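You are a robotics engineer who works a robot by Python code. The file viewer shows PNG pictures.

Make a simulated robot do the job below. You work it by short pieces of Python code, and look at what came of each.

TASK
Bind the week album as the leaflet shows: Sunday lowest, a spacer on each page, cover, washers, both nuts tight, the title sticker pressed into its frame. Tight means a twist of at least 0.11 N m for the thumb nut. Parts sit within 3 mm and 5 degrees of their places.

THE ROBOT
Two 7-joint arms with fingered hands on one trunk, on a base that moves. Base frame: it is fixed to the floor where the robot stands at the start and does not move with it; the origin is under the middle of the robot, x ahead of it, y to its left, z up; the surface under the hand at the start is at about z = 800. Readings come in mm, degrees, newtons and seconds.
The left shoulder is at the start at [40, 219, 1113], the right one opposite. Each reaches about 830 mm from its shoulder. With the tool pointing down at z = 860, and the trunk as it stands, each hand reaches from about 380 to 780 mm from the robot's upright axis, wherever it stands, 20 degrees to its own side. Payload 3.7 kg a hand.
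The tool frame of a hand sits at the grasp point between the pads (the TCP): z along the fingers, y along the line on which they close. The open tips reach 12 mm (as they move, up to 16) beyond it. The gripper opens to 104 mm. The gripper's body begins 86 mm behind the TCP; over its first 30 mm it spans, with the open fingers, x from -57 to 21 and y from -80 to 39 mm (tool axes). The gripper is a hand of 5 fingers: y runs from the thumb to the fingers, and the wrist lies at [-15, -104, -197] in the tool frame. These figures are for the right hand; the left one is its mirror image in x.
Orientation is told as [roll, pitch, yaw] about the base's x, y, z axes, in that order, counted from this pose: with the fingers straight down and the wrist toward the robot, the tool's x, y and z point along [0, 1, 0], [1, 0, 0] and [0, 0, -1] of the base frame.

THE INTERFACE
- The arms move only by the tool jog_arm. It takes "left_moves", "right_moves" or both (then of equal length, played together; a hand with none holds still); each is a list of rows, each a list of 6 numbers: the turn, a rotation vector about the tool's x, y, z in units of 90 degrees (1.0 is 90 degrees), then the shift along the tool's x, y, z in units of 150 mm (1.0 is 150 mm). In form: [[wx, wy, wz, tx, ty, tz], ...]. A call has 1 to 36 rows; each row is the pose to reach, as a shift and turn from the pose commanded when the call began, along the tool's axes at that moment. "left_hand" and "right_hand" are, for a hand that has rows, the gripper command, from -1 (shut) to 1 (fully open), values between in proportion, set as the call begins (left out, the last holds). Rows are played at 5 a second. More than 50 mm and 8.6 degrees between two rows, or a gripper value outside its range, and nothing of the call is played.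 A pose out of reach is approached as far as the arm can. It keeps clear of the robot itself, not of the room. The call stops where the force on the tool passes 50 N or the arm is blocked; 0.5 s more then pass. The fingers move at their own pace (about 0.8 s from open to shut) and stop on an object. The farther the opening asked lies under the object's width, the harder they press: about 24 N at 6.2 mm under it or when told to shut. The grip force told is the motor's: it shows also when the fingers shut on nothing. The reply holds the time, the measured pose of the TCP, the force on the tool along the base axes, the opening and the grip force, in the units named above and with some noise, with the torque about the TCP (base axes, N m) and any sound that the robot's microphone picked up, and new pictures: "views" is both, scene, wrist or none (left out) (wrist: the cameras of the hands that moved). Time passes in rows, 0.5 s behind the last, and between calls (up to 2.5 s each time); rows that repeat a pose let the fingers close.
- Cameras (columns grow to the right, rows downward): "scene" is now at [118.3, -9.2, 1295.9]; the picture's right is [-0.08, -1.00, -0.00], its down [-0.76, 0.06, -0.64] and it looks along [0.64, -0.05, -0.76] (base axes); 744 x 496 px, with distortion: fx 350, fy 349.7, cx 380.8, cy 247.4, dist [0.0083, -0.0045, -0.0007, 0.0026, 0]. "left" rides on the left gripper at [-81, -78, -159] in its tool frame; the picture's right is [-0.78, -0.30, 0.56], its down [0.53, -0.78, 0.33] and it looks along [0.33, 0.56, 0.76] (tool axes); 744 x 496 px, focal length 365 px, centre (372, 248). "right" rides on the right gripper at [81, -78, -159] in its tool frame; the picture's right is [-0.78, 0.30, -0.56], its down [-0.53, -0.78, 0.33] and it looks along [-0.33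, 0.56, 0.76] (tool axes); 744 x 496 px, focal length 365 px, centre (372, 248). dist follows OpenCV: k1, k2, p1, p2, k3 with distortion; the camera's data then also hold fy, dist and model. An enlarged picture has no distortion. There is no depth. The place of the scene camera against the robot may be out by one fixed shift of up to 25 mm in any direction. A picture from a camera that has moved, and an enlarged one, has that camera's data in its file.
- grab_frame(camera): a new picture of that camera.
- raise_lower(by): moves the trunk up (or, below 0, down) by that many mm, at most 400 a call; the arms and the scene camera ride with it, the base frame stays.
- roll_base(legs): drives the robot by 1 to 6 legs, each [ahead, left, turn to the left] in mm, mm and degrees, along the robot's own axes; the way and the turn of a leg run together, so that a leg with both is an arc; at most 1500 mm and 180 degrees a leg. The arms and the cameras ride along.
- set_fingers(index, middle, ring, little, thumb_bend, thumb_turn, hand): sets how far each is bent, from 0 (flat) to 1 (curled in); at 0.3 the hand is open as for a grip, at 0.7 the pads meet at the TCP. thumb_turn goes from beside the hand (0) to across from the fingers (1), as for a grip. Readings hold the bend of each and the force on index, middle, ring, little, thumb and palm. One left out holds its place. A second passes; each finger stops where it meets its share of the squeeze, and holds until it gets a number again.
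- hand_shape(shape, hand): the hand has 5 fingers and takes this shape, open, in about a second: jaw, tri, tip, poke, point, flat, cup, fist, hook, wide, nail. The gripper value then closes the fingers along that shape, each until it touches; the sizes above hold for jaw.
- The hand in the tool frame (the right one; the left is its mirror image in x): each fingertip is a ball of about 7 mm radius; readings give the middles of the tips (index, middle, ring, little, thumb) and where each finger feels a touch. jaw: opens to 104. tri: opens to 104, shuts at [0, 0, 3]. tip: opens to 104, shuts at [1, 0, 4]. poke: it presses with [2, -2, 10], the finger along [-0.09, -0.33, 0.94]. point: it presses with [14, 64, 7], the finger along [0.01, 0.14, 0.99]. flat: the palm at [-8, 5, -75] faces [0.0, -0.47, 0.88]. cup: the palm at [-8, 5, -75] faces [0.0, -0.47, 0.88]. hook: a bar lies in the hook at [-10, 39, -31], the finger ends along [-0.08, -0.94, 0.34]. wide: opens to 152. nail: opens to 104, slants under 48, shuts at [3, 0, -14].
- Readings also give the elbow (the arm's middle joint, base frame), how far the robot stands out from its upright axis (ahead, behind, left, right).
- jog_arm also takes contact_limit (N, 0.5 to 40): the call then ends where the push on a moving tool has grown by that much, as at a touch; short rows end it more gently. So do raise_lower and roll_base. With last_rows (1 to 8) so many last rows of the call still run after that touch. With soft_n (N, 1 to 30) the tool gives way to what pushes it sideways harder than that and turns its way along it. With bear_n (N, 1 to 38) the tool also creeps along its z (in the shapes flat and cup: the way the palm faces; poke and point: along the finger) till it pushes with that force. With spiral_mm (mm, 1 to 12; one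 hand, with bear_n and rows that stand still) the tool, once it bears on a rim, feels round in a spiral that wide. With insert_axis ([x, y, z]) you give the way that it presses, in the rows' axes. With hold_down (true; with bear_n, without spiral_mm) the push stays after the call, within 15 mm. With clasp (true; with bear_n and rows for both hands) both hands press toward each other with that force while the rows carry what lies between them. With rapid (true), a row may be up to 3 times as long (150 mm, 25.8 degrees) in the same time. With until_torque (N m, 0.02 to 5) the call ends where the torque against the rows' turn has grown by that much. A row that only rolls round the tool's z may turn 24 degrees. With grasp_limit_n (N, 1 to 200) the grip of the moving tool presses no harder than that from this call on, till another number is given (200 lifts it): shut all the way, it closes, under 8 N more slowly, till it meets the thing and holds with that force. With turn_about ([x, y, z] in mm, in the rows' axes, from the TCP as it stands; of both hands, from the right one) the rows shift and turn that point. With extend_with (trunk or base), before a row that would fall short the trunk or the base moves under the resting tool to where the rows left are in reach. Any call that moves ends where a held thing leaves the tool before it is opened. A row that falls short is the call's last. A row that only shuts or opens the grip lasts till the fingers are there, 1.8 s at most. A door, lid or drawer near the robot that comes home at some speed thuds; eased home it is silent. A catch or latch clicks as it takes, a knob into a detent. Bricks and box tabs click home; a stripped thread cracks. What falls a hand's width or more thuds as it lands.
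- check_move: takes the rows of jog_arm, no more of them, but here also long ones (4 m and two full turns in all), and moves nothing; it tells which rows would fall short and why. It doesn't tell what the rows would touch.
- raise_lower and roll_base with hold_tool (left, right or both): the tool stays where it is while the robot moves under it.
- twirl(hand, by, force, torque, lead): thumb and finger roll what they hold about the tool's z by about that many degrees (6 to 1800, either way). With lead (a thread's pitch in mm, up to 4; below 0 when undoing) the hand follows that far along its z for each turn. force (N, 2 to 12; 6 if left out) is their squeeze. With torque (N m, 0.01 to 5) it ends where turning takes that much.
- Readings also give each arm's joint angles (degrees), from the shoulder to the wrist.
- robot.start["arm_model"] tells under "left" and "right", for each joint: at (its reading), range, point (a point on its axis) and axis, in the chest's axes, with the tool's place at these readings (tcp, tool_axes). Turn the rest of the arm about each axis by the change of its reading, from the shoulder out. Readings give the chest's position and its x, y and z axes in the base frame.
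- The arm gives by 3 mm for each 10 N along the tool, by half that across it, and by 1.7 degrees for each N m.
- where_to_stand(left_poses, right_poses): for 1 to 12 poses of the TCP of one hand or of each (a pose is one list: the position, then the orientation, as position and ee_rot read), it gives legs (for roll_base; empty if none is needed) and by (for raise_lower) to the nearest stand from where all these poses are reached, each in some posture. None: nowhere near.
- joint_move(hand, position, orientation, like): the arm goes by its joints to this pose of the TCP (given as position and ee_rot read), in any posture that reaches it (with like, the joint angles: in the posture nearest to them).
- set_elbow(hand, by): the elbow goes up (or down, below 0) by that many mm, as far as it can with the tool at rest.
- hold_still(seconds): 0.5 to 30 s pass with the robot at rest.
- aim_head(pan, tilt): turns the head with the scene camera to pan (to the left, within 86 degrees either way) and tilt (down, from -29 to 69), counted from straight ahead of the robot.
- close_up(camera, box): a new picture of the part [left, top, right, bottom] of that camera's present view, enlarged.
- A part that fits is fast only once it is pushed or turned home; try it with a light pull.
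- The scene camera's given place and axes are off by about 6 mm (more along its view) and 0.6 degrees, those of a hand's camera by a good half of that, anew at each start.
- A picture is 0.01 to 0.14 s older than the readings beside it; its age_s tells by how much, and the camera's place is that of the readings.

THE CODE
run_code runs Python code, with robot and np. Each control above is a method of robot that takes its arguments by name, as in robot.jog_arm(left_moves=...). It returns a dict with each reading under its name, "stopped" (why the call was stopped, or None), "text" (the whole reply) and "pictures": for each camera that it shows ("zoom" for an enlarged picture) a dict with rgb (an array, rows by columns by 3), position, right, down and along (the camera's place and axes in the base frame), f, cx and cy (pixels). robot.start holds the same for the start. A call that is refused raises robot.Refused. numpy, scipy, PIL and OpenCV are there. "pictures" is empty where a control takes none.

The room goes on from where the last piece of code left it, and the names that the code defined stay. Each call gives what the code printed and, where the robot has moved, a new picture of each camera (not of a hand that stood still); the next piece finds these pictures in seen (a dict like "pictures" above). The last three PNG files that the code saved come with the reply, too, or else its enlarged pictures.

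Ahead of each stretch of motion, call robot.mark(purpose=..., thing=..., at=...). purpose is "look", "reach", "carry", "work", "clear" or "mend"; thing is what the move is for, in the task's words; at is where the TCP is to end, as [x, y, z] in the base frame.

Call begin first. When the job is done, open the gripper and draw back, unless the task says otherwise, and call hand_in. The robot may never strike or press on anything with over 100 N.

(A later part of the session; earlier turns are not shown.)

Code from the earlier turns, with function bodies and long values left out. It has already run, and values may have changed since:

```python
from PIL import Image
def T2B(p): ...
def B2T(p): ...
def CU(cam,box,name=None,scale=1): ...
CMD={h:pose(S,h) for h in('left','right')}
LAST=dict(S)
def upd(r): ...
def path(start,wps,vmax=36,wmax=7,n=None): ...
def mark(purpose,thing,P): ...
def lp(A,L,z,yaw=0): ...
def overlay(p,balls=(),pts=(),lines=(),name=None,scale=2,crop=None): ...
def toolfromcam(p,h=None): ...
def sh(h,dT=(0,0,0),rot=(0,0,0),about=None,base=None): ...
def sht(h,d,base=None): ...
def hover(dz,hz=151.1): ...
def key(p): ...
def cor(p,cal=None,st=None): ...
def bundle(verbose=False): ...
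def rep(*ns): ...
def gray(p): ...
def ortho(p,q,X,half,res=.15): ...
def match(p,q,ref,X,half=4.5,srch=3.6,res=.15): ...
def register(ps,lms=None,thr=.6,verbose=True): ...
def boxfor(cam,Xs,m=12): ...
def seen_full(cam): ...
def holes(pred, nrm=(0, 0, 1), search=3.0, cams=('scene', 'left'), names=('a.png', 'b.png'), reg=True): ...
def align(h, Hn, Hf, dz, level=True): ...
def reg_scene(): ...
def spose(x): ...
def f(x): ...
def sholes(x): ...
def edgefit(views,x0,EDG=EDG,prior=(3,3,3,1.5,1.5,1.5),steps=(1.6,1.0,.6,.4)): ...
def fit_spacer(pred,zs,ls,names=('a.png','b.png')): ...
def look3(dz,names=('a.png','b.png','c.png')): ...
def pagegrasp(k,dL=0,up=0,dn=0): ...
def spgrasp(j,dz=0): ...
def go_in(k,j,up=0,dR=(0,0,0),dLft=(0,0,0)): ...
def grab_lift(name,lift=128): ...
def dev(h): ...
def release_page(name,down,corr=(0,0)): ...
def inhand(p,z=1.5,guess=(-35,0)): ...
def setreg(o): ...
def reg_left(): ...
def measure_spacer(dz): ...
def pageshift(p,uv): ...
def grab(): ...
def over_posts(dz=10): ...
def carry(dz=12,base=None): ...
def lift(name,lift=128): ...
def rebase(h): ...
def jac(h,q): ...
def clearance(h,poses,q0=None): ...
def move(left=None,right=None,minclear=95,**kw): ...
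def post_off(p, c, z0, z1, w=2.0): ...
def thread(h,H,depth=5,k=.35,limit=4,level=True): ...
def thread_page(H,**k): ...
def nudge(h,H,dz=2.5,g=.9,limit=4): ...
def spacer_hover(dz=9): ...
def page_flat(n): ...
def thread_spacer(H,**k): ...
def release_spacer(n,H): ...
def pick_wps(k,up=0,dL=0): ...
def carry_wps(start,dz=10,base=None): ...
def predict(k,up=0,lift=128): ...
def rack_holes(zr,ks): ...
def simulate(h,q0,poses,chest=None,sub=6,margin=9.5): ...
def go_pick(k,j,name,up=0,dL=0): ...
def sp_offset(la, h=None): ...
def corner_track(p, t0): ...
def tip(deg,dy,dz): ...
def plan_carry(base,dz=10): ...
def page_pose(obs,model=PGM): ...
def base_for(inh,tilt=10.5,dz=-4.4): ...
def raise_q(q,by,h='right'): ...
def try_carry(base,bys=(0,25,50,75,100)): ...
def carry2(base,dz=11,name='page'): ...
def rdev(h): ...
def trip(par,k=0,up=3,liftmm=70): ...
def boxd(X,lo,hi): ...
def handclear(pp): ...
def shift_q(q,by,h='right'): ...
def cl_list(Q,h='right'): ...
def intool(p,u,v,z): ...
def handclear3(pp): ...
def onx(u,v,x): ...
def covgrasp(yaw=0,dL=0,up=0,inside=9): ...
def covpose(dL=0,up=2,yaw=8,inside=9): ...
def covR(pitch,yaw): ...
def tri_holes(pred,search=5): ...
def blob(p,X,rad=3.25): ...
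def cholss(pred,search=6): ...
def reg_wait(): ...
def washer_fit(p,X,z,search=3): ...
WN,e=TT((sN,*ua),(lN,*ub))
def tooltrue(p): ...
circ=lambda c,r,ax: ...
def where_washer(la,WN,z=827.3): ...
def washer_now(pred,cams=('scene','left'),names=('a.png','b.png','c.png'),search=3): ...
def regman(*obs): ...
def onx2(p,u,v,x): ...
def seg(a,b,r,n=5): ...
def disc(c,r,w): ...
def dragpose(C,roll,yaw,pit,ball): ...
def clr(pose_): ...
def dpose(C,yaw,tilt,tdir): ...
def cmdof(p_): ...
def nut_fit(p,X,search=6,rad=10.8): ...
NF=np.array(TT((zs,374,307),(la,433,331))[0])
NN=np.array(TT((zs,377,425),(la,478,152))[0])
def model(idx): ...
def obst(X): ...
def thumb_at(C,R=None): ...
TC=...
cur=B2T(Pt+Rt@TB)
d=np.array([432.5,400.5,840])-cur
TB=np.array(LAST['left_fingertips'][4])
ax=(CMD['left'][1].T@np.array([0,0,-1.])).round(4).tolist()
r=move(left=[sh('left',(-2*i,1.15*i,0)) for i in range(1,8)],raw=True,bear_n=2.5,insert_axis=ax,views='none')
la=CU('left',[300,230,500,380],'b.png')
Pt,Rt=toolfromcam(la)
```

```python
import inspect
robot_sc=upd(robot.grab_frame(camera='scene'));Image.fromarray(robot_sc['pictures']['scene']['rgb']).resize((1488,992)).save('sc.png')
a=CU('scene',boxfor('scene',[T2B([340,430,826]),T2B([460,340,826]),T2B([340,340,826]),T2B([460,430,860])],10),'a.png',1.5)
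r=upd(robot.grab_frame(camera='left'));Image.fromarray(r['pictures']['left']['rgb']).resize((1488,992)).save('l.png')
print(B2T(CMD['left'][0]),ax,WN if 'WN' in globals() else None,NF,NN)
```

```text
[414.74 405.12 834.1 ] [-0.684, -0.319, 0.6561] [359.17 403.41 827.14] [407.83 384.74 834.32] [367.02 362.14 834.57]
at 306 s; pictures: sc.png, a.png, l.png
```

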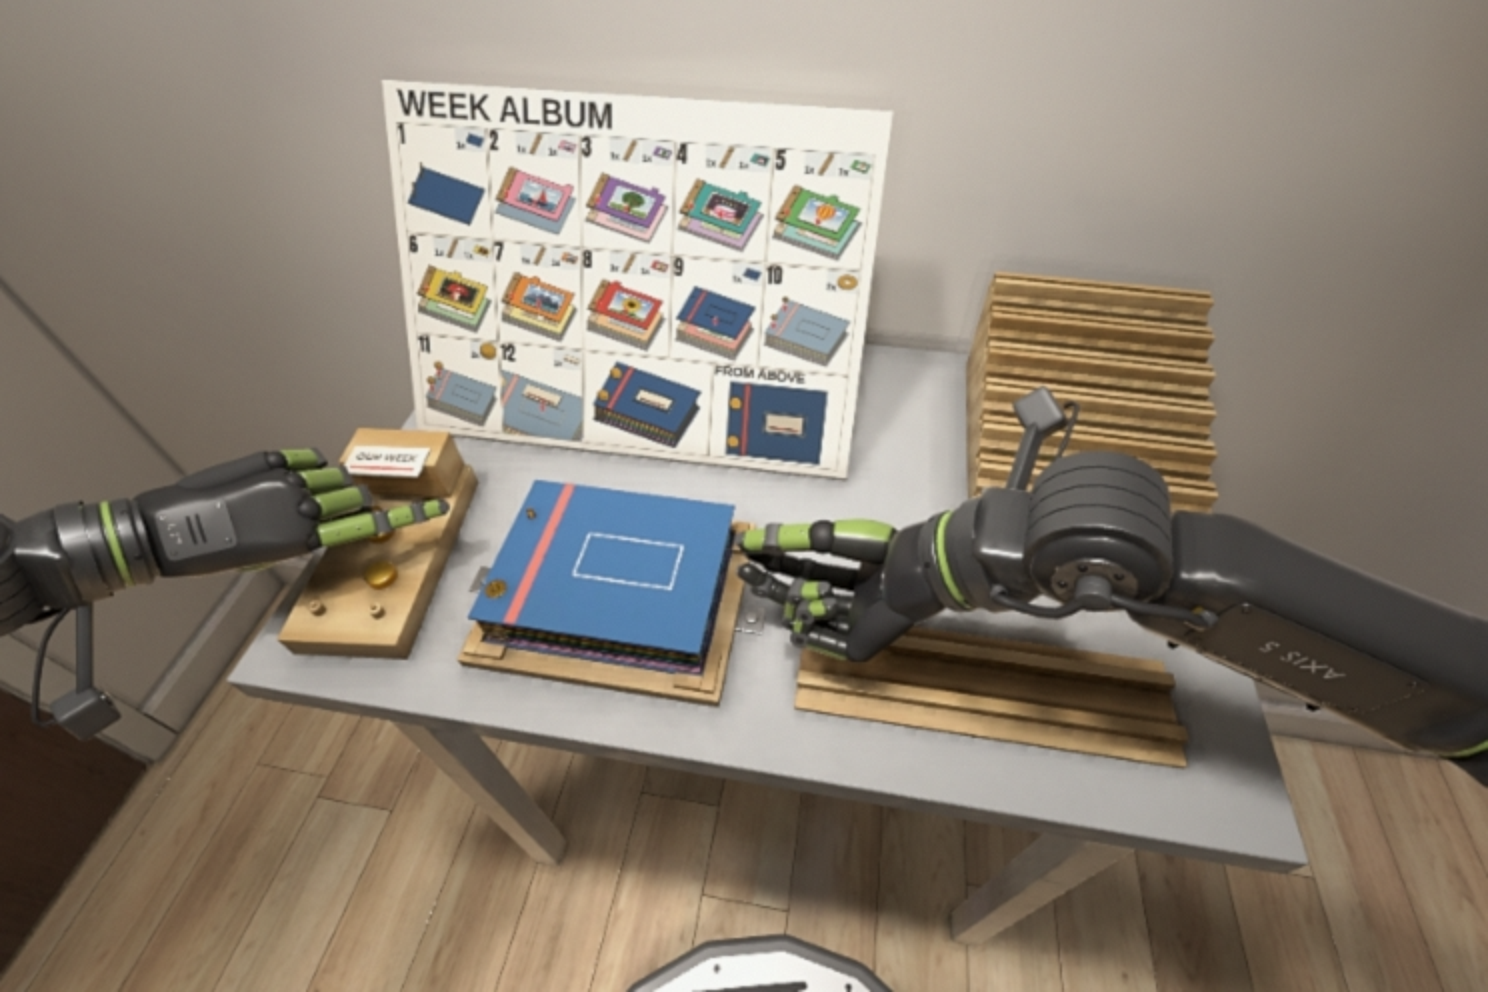

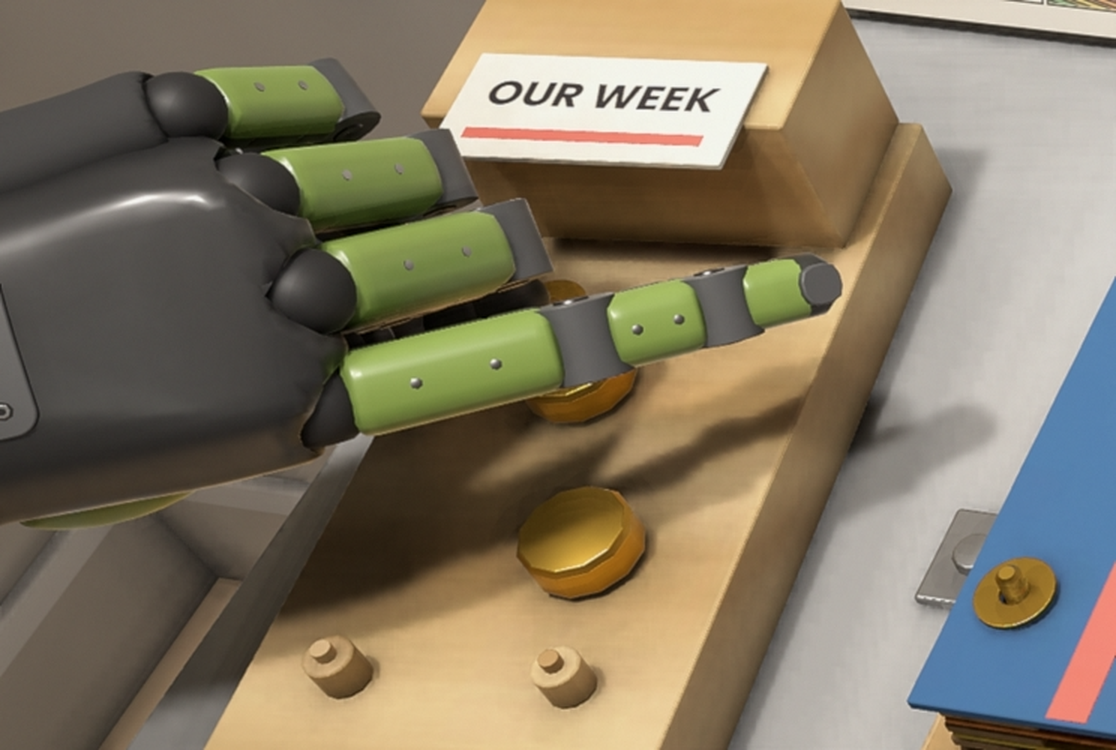

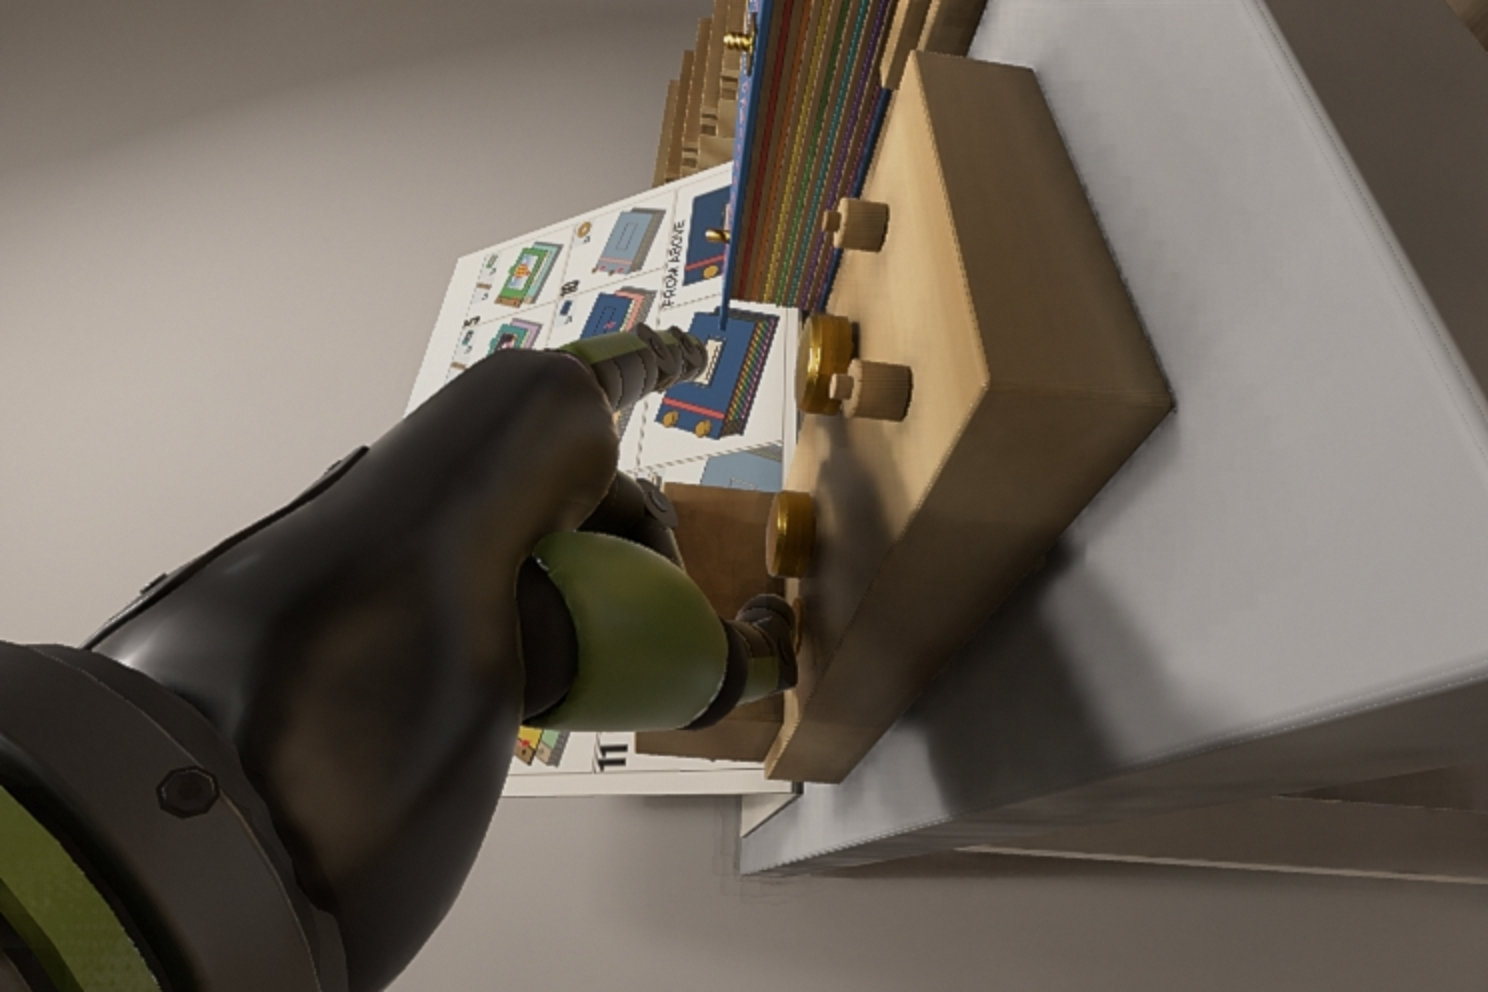

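```python
d=[(-4,1.5),(-10,3),(-18,3.5),(-26,3),(-34,1.8),(-42,0),(-50,-2),(-56,-3.5),(-59,-4)]
ps=[sh('left',(a,l,0)) for a,l in d]
mark('work','washer',ps[-1][0])
r=move(left=ps,raw=True,bear_n=2.5,insert_axis=ax)
print(r['left_position'],r['left_force'],r.get('left_touch'),r['left_finger forces'])
a=CU('scene',boxfor('scene',[T2B([340,430,826]),T2B([460,340,826]),T2B([340,340,826]),T2B([460,430,860])],10),'a.png',1.5)
b=CU('left',[330,200,480,400],'b.png',1.5)
```

```text
t 308.2 stopped None chest [1.1, 0.8, 1110.3]
left T [361.49 401.54 833.  ] err [0. 0. 0.] [0. 0. 0.] F [-0.12  0.9   2.6 ] M [ 0.01 -0.04 -0.02] gap 72.0 gf 2.0 [0.0, 0.0, 0.1, 0.1, 3.1, 0.0]
   q [10.3, 81.7, -36.2, 102.6, 164.5, -35.9, -150.0] elb [ -61.  532. 1059.] tips [[-10.1, 85.6, -13.5], [8.2, -3.9, -48.6], [24.5, -6.7, -57.5], [35.4, -8.1, -62.8], [2.2, 0.8, 1.0]]
  >> left_touch: [-, -, -, -, [-1.2, -0.3, 9.7]]
STOP: None
[446.3, 304.5, 833.0] [0.1, 0.9, 2.6] [None, None, None, None, [-1.2, -0.3, 9.7]] [0.0, 0.0, 0.1, 0.1, 3.1, 0.0]
at 308 s; pictures: scene, left, a.png, b.png
```

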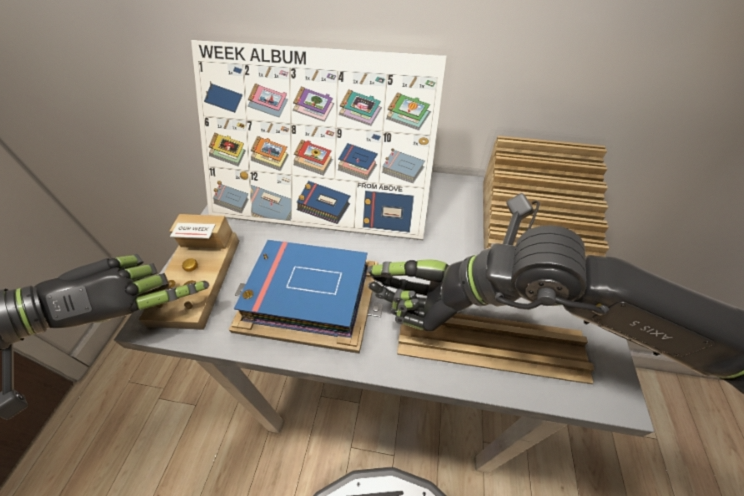

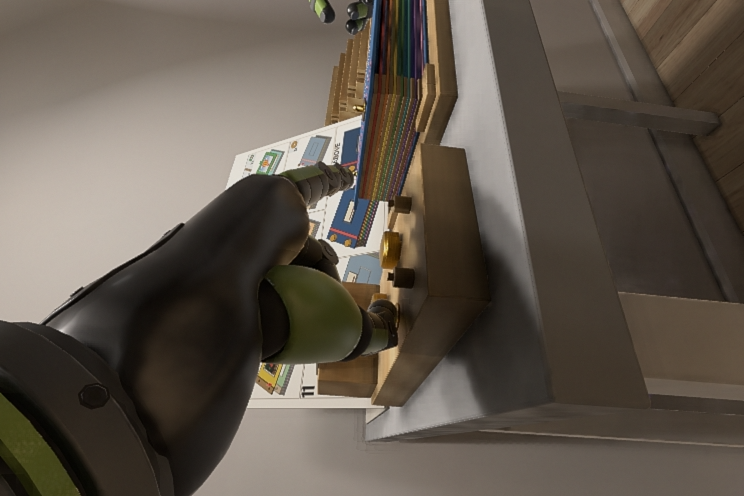

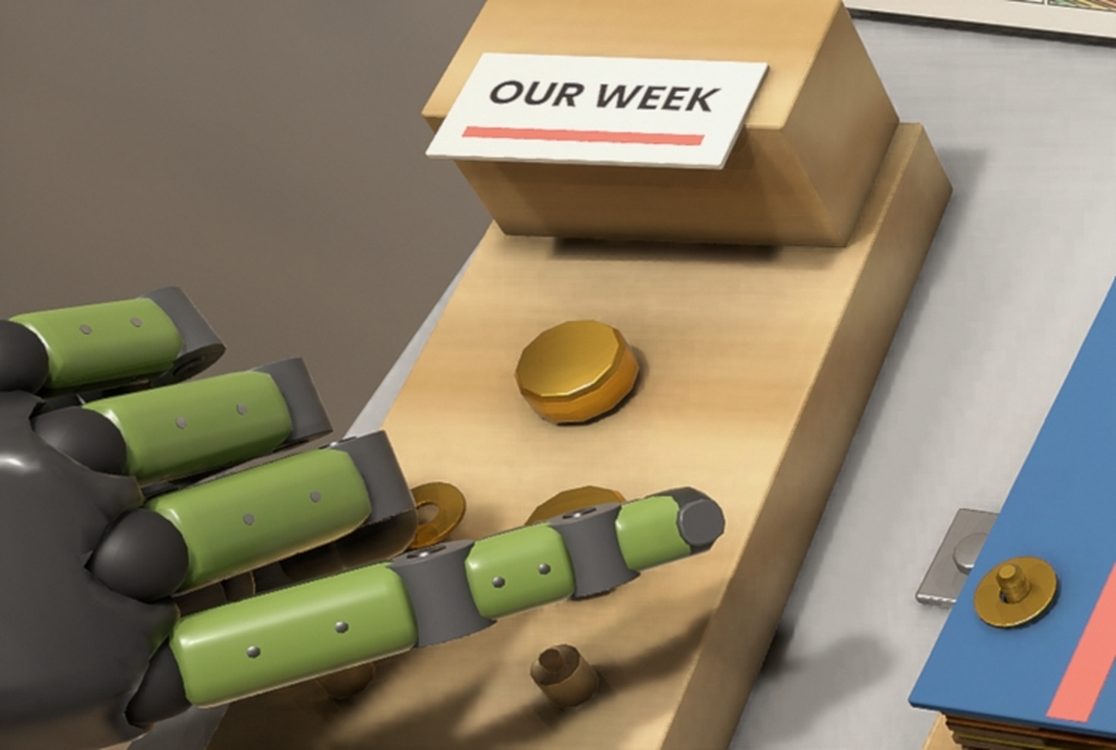

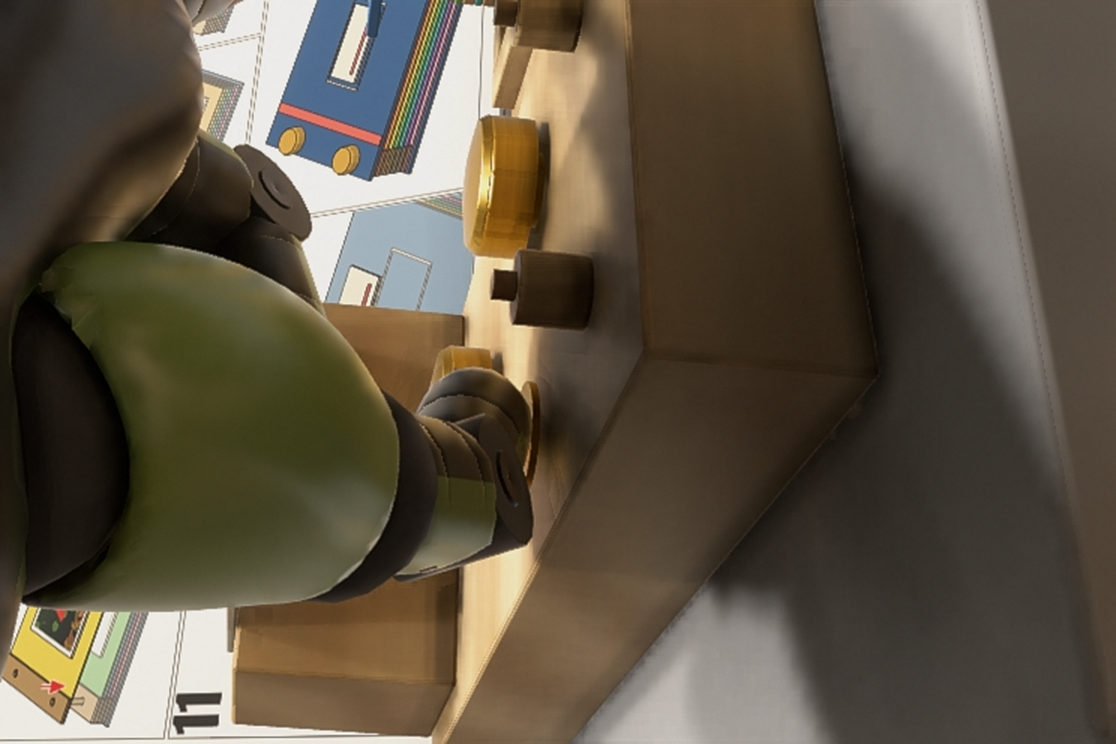

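```python
p=reg_scene()
a=CU('scene',boxfor('scene',[T2B([350,420,826]),T2B([385,385,826])],8),'a.png',1.5)
W=np.array([370,401,827.3])
W2,uv=washer_fit(a,W,827.3,search=4);print(W2,uv)
th=np.linspace(0,2*np.pi,40)
overlay(a,lines=[[T2B(W2+8*np.array([np.cos(t),np.sin(t),0])) for t in th]],name='a.png',scale=1.5)
```

```text
scene reg [ 0.02  0.07 -0.01 -0.01  0.   -0.  ] {'c1': 0.4, 'c2': 0.1, 'c3': 0.1, 'jNL': 0.1}
[369.19 403.14 827.3 ] [384.66 238.92]
at 308 s; pictures: a.png
```

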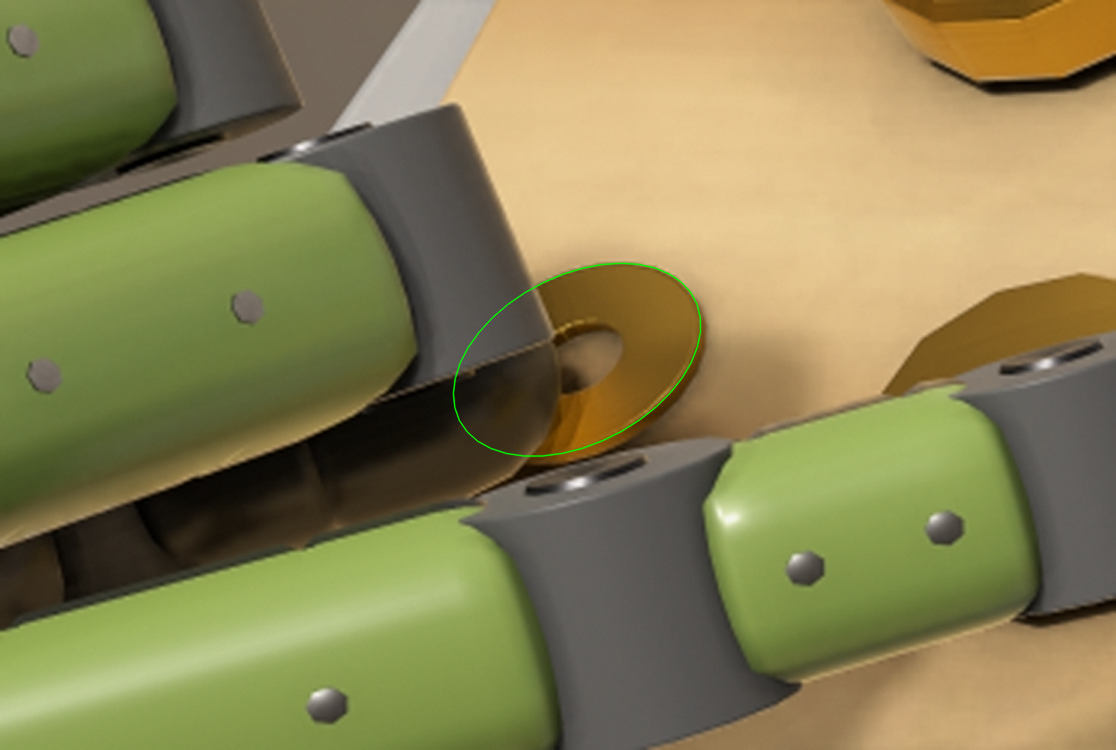

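```python
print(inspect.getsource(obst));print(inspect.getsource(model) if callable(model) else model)
print(TC.shape)
def pickpose(W,psi,z):
    P,R=lp(W[0],W[1],z,psi);m=np.array([-2.3,-.45,0]);return (P-R@m,R)
for psi in (40,50,60,70):
    pp=pickpose(W2,psi,816);print(psi,clr(pp))
print(B2T(CMD['left'][0]),CMD['left'][1],LAST['left_joint angles'])
print(lp(369,403,850,50)[1])
```

```text
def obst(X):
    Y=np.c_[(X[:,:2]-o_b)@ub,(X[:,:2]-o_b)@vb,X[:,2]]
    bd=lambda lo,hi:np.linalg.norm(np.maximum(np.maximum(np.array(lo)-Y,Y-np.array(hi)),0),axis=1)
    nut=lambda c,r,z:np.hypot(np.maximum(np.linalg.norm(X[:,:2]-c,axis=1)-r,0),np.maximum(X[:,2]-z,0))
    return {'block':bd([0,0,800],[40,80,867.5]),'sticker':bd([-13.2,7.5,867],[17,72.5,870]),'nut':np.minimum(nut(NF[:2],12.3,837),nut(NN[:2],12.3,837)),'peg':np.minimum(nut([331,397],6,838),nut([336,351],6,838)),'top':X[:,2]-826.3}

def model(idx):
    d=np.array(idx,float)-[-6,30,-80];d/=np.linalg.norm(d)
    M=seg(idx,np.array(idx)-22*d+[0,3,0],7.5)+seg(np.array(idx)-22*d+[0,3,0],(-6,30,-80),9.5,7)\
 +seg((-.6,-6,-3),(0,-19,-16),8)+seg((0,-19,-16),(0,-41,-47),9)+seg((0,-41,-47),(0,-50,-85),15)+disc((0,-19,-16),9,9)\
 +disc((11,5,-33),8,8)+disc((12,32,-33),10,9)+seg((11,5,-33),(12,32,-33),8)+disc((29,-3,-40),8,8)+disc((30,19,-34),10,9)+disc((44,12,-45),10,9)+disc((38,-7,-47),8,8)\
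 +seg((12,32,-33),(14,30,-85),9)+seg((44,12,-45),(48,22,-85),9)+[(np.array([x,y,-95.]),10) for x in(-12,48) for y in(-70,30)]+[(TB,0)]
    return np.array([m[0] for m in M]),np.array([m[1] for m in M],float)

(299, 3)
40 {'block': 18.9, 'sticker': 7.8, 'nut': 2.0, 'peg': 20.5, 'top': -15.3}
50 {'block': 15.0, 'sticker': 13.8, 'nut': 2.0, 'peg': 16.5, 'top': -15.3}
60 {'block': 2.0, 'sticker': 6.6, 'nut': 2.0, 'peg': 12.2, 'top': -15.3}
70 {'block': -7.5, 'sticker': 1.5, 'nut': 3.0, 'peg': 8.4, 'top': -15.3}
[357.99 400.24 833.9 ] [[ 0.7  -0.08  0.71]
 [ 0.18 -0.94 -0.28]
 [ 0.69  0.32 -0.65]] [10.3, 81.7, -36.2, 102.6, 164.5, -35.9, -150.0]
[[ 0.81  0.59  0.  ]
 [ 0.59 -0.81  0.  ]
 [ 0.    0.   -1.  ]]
at 308 s; pictures: none, as the robot has not moved
```

```python
d=[(-3,0),(-7,0),(-10,0)]
ps=[sh('left',(a,l,0)) for a,l in d]
mark('work','washer',ps[-1][0])
r=move(left=ps,raw=True,bear_n=2.5,insert_axis=ax)
a=CU('scene',boxfor('scene',[T2B([340,420,826]),T2B([385,385,826])],8),'a.png',1.5)
W2,uv=washer_fit(a,np.array([360,403,827.3]),827.3,search=4);print(W2,uv)
overlay(a,lines=[[T2B(W2+8*np.array([np.cos(t),np.sin(t),0])) for t in th]],name='a.png',scale=1.5)
hov=pickpose(W2,48,880)
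wps=[sh('left',(0,0,25)),sh('left',(0,0,50),rot=(0,0,0)),hov]
pp=path(CMD['left'],[sh('left',(0,0,22)),hov])
c,Q,E=clearance('left',pp);print(c,len(pp));print(np.round(Q,0));print([min(clr(p_).values()) for p_ in pp])
```

```text
t 309.2 stopped None chest [1.1, 0.8, 1110.3]
left T [349.73 402.48 833.1 ] err [0. 0. 0.] [0. 0. 0.] F [1.05 0.36 2.  ] M [ 0.01 -0.01 -0.02] gap 71.9 gf 1.0 [0.1, 0.1, 0.0, 0.1, 2.6, 0.0]
   q [-0.1, 82.5, -26.5, 103.9, 165.2, -36.2, -151.0] elb [ -70.  531. 1060.] tips [[-10.1, 85.6, -13.5], [8.2, -3.9, -48.6], [24.5, -6.7, -57.5], [35.4, -8.1, -62.8], [1.3, 0.4, 0.4]]
  >> left_touch: [-, -, -, -, [-0.2, 0.7, 9.8]]
STOP: None
[359.13 403.28 827.3 ] [355.78 271.76]
258.21528666141404 11
[[ -13.   84.  -12.  107.  164.  -35. -148.]
 [ -28.   88.    4.  110.  163.  -32. -141.]
 [ -33.   89.   12.  111.  154.  -30. -124.]
 [ -33.   92.   13.  112.  148.  -28. -110.]
 [ -31.   98.   11.  113.  147.  -26. -101.]
 [ -32.  104.    9.  112.  149.  -24.  -94.]
 [ -33.  110.    9.  111.  152.  -24.  -88.]
 [ -34.  116.    9.  110.  154.  -24.  -81.]
 [ -36.  120.   10.  108.  154.  -26.  -73.]
 [ -38.  123.   11.  106.  154.  -28.  -68.]
 [ -39.  125.   11.  105.  154.  -29.  -66.]]
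[6.5, 23.2, 29.1, 32.5, 34.8, 36.6, 38.1, 39.5, 38.1, 31.6, 28.4]
at 309 s; pictures: scene, left, a.png
```

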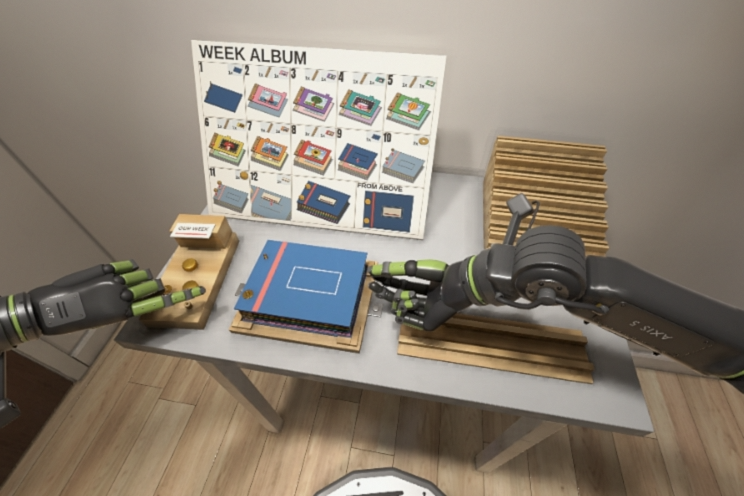

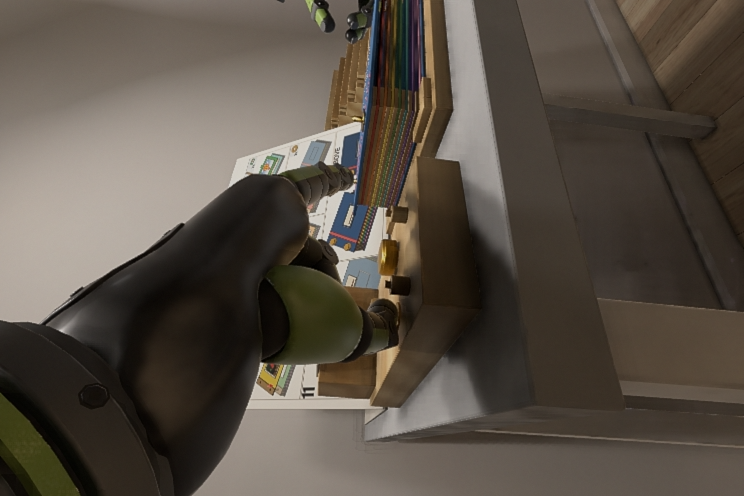

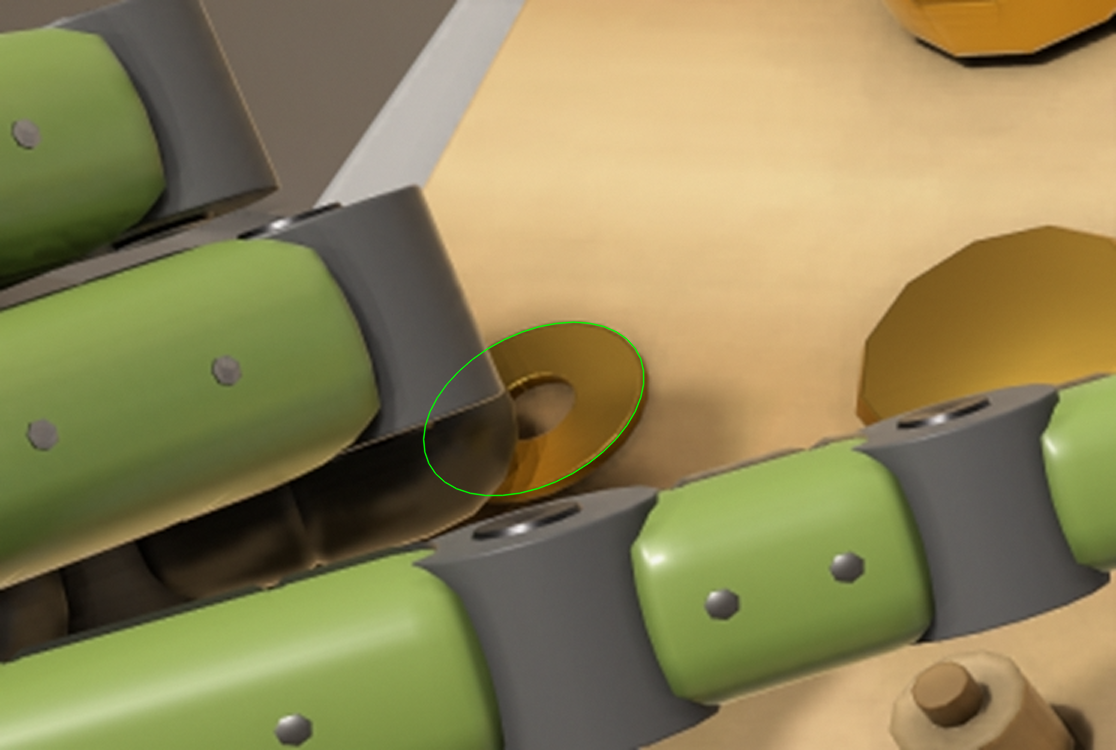

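```python
hov=pickpose(W2,50,878)
mark('reach','washer',pickpose(W2,50,817)[0])
r=move(left=[sh('left',(0,0,22)),hov])
r=upd(robot.hand_shape(shape='nail',hand='left'))
print(r['left_fingertips'],r['left_finger_gap'])
h2=pickpose(W2,50,852)
ps=[sh('left',(0,0,0)),sh('left',(0,0,-2)),sh('left',(0,0,-6))]+[pickpose(W2,50,z) for z in (865,857,852)]
r=move(left=ps,raw=True,lg=26,grasp_limit_n=30)
la=CU('left',[260,150,480,330],'la.png',1.5)
print(dev('left'))
way=where_washer(la,W2)
```

```text
t 311.7 stopped None chest [0.8, 0.6, 1110.8]
left T [365.53 405.2  876.5 ] err [ 4.58  0.45 -1.5 ] [-0.34 -0.24 -0.8 ] F [-0.14  0.17  0.2 ] M [0.02 0.   0.02] gap 73.6 gf 0.0 [0.0, 0.0, 0.0, 0.0, 0.0, 0.0]
   q [40.2, 69.0, -35.2, 104.4, 94.4, -67.5, -30.4] elb [   8.  527. 1028.] tips [[-10.1, 85.6, -13.5], [8.2, -3.9, -48.6], [24.5, -6.7, -57.5], [35.4, -8.1, -62.8], [-1.1, -1.6, 1.1]]
[[-1.4, 59.1, 2.4], [9.2, -4.2, -47.3], [24.7, -7.2, -55.2], [35.6, -8.2, -62.4], [-1.2, -54.0, 3.4]] 99.4
t 315.7 stopped None chest [0.7, 0.6, 1110.8]
left T [365.44 406.41 849.3 ] err [ 4.49  1.66 -2.7 ] [-0.32 -0.38 -0.8 ] F [ 0.24 -0.15 -0.3 ] M [0.01 0.01 0.  ] gap 26.0 gf 0.1 [0.0, 0.1, 0.0, 0.0, 0.0, 0.0]
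   q [37.1, 68.4, -36.0, 103.4, 93.2, -64.3, -32.5] elb [   9.  528. 1019.] tips [[-2.1, 20.7, -13.8], [9.2, -4.2, -47.3], [24.7, -7.2, -55.2], [36.6, -8.2, -61.5], [-2.3, -20.8, -15.4]]
[ 0.99  0.36 -1.8 ]
washer [358.8 402.  827.3] tool [-7.44 -0.49 23.72] mid [ -2.2   -0.05 -14.6 ] way [ -3.6   -3.88 -38.31]
at 316 s; pictures: scene, left, la.png
```

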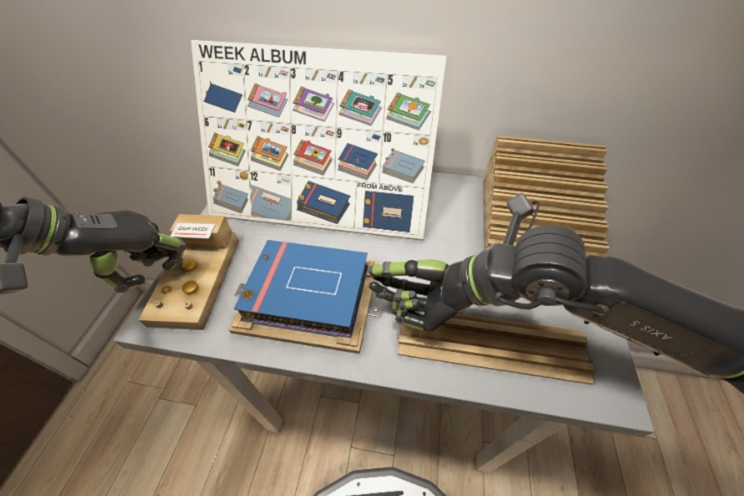

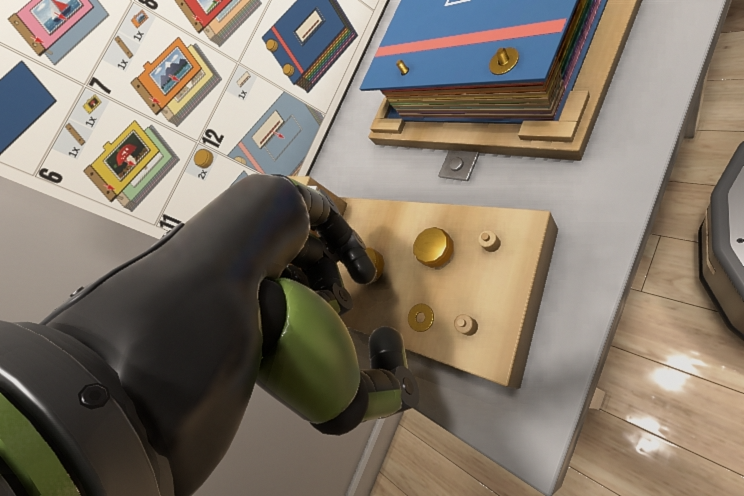

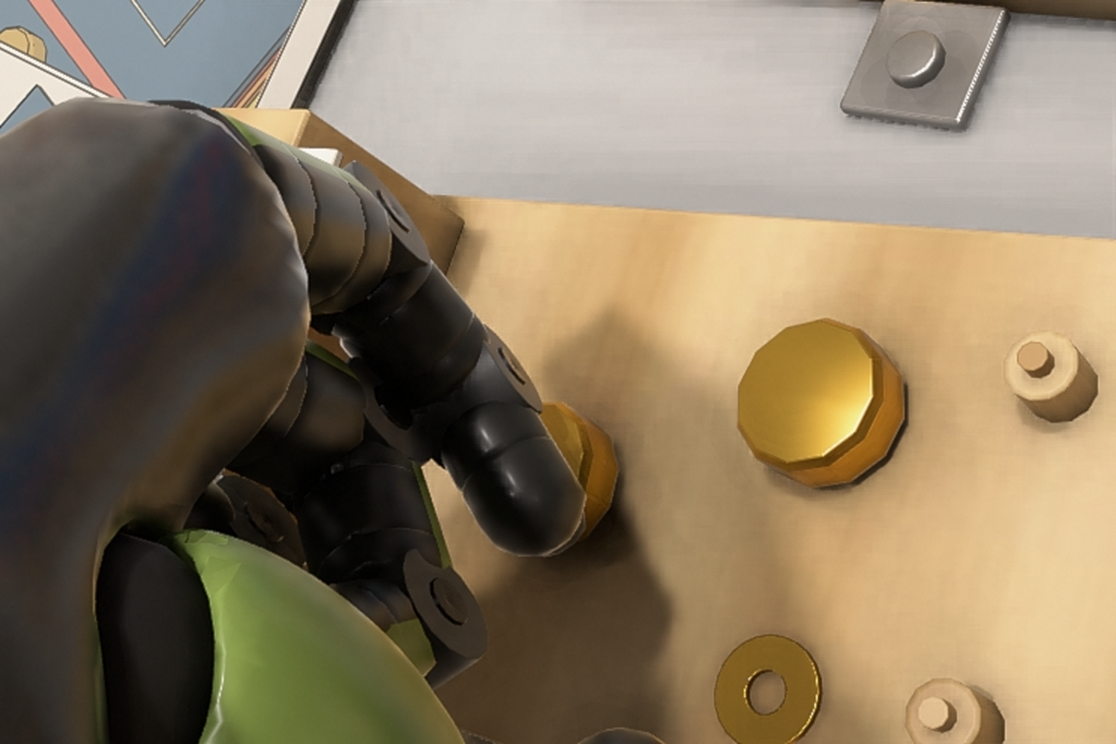

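```python
ps=[sh('left',(way[0]*f,way[1]*f,dz)) for f,dz in ((.5,-6),(1,-15),(1,-22),(1,-26))]
r=move(left=ps,raw=True)
la=CU('left',[320,230,460,380],'la.png',1.5)
print(dev('left'))
way=where_washer(la,W2)
```

```text
t 316.9 stopped None chest [0.7, 0.6, 1110.8]
left T [361.13 402.58 823.3 ] err [ 3.78  1.71 -2.7 ] [-0.26 -0.3  -0.8 ] F [ 0.05  0.22 -0.5 ] M [-0.    0.02  0.04] gap 26.0 gf 0.1 [0.0, 0.1, 0.0, 0.0, 0.0, 0.0]
   q [33.5, 68.3, -36.9, 103.6, 91.8, -60.5, -33.5] elb [   1.  523. 1010.] tips [[-2.1, 20.7, -13.8], [9.2, -4.2, -47.3], [24.7, -7.2, -55.2], [36.6, -8.2, -61.5], [-2.3, -20.8, -15.4]]
[ 0.28  0.41 -1.8 ]
washer [358.78 402.14 827.3 ] tool [-1.66 -0.03 -3.77] mid [ -2.2   -0.05 -14.6 ] way [  0.41   0.34 -10.83]
at 317 s; pictures: scene, left, la.png
```

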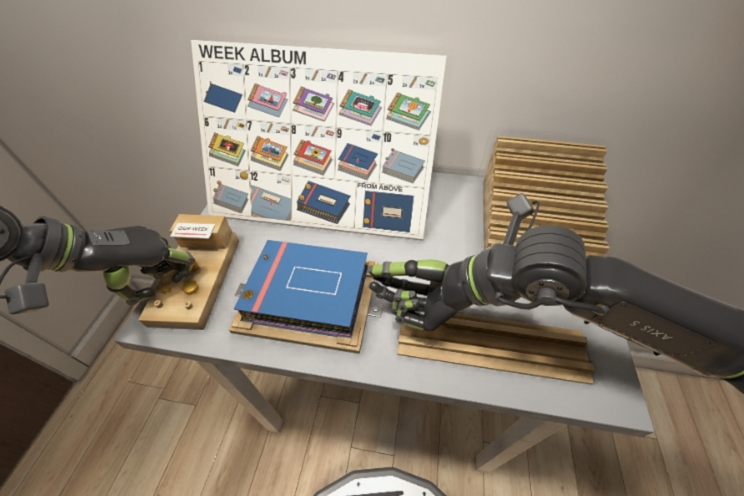

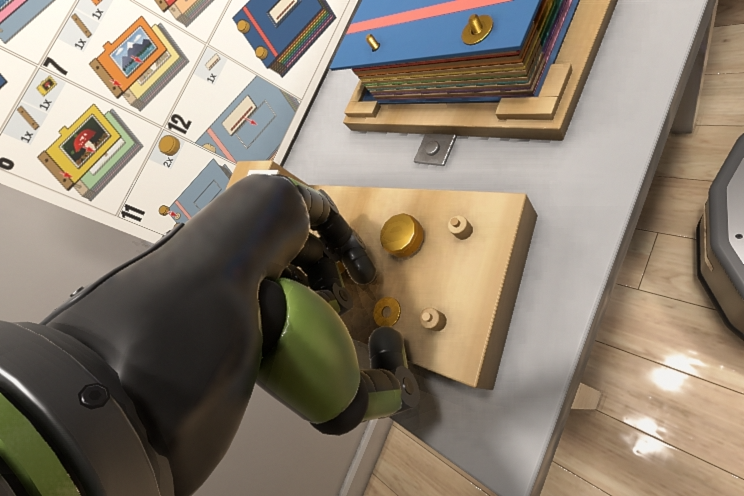

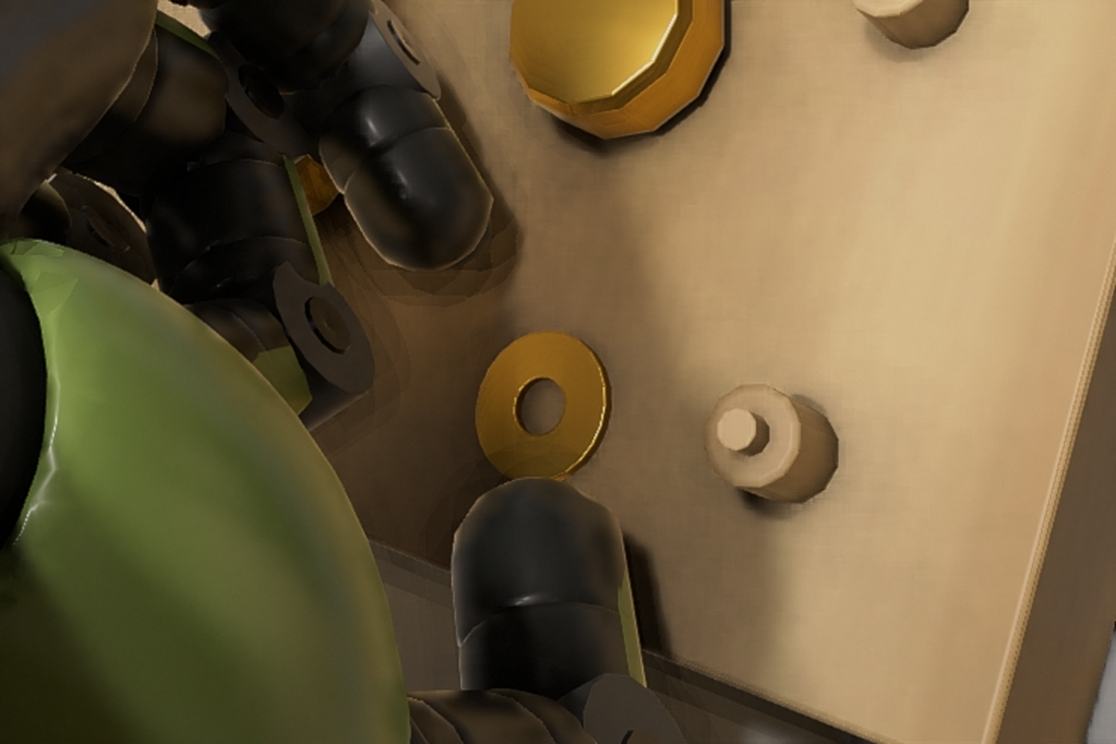

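```python
ps=[sh('left',(0.3,0.3,-2))]+[sh('left',(0.3,0.3,-2))]*7
r=move(left=ps,raw=True,bear_n=3)
la=CU('left',[320,230,460,380],'la.png',1.5)
way=where_washer(la,W2)
```

```text
t 318.9 stopped None chest [0.5, 0.5, 1110.8]
left T [361.45 402.97 817.8 ] err [0. 0. 0.] [0. 0. 0.] F [ 0.22 -0.46  3.4 ] M [-0.04 -0.01 -0.02] gap 26.3 gf 0.0 [2.7, 0.0, 0.1, 0.0, 0.3, 0.1]
   q [32.9, 68.0, -37.1, 103.2, 91.5, -59.8, -34.0] elb [   0.  525. 1009.] tips [[-2.1, 20.7, -13.8], [9.2, -4.2, -47.3], [24.7, -7.2, -55.2], [36.6, -8.2, -61.5], [-2.3, -20.8, -15.4]]
  >> left_touch: [[-6.0, 15.5, -7.0], -, -, -, -]
STOP: None
washer [358.84 402.98 827.3 ] tool [-1.95 -0.55 -9.91] mid [ -2.2   -0.05 -14.6 ] way [-0.19  0.48 -4.7 ]
at 319 s; pictures: scene, left, la.png
```

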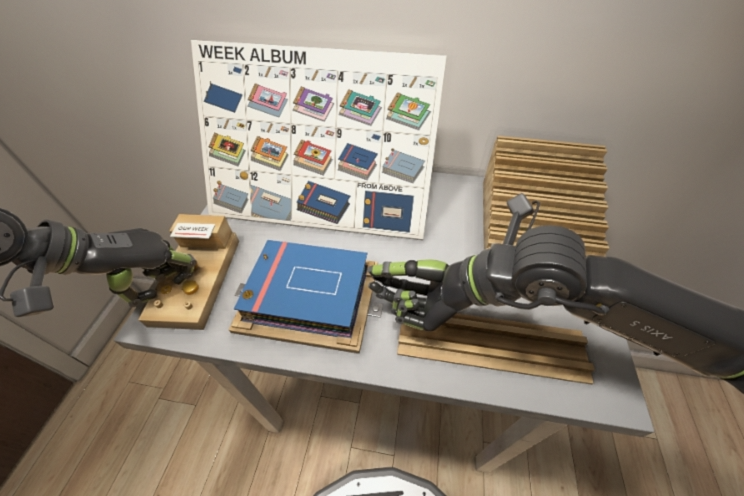

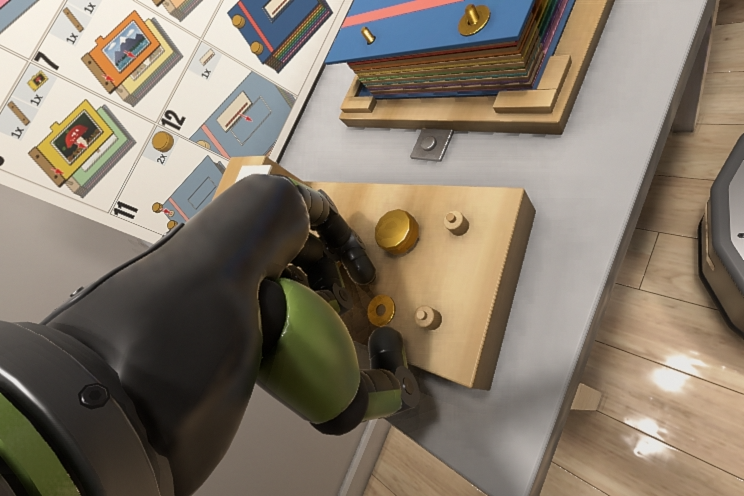

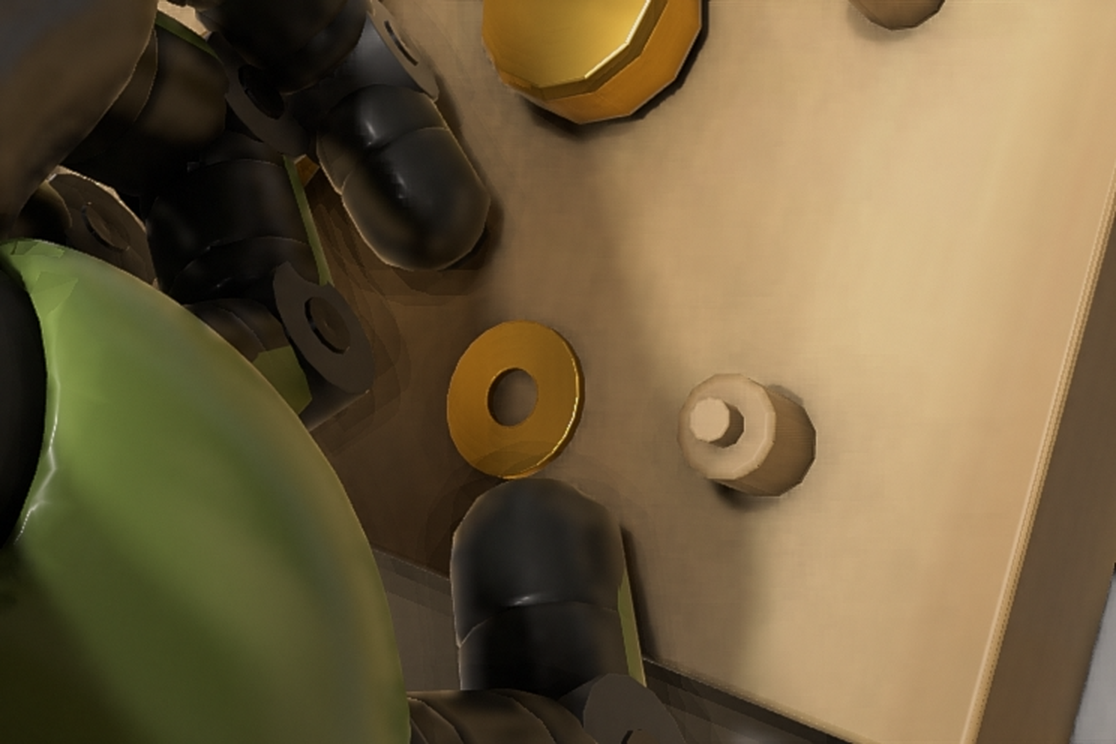

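```python
mark('reach','washer',CMD['left'][0])
r=move(left=[sh('left',(0,0,0))]*4,raw=True,lg=0,grasp_limit_n=5,bear_n=3)
la=CU('left',[320,230,460,380],'la.png',1.5)
```

```text
t 320.4 stopped None chest [0.4, 0.3, 1110.8]
left T [361.23 403.02 817.9 ] err [0. 0. 0.] [0. 0. 0.] F [0.03 0.32 3.7 ] M [ 0.02 -0.03  0.  ] gap 10.7 gf 4.8 [5.2, 0.0, 0.0, 0.1, 5.1, 0.1]
   q [33.0, 68.0, -37.1, 103.2, 91.5, -59.9, -34.0] elb [   1.  522. 1011.] tips [[-3.2, 7.5, -13.5], [8.9, -3.9, -48.2], [25.5, -7.5, -55.8], [36.3, -8.4, -61.7], [-2.0, -18.9, -14.5]]
  >> left_touch: [[-4.0, 2.8, -6.5], -, -, -, [-0.4, -14.3, -7.7]]
STOP: None
at 320 s; pictures: scene, left, la.png
```

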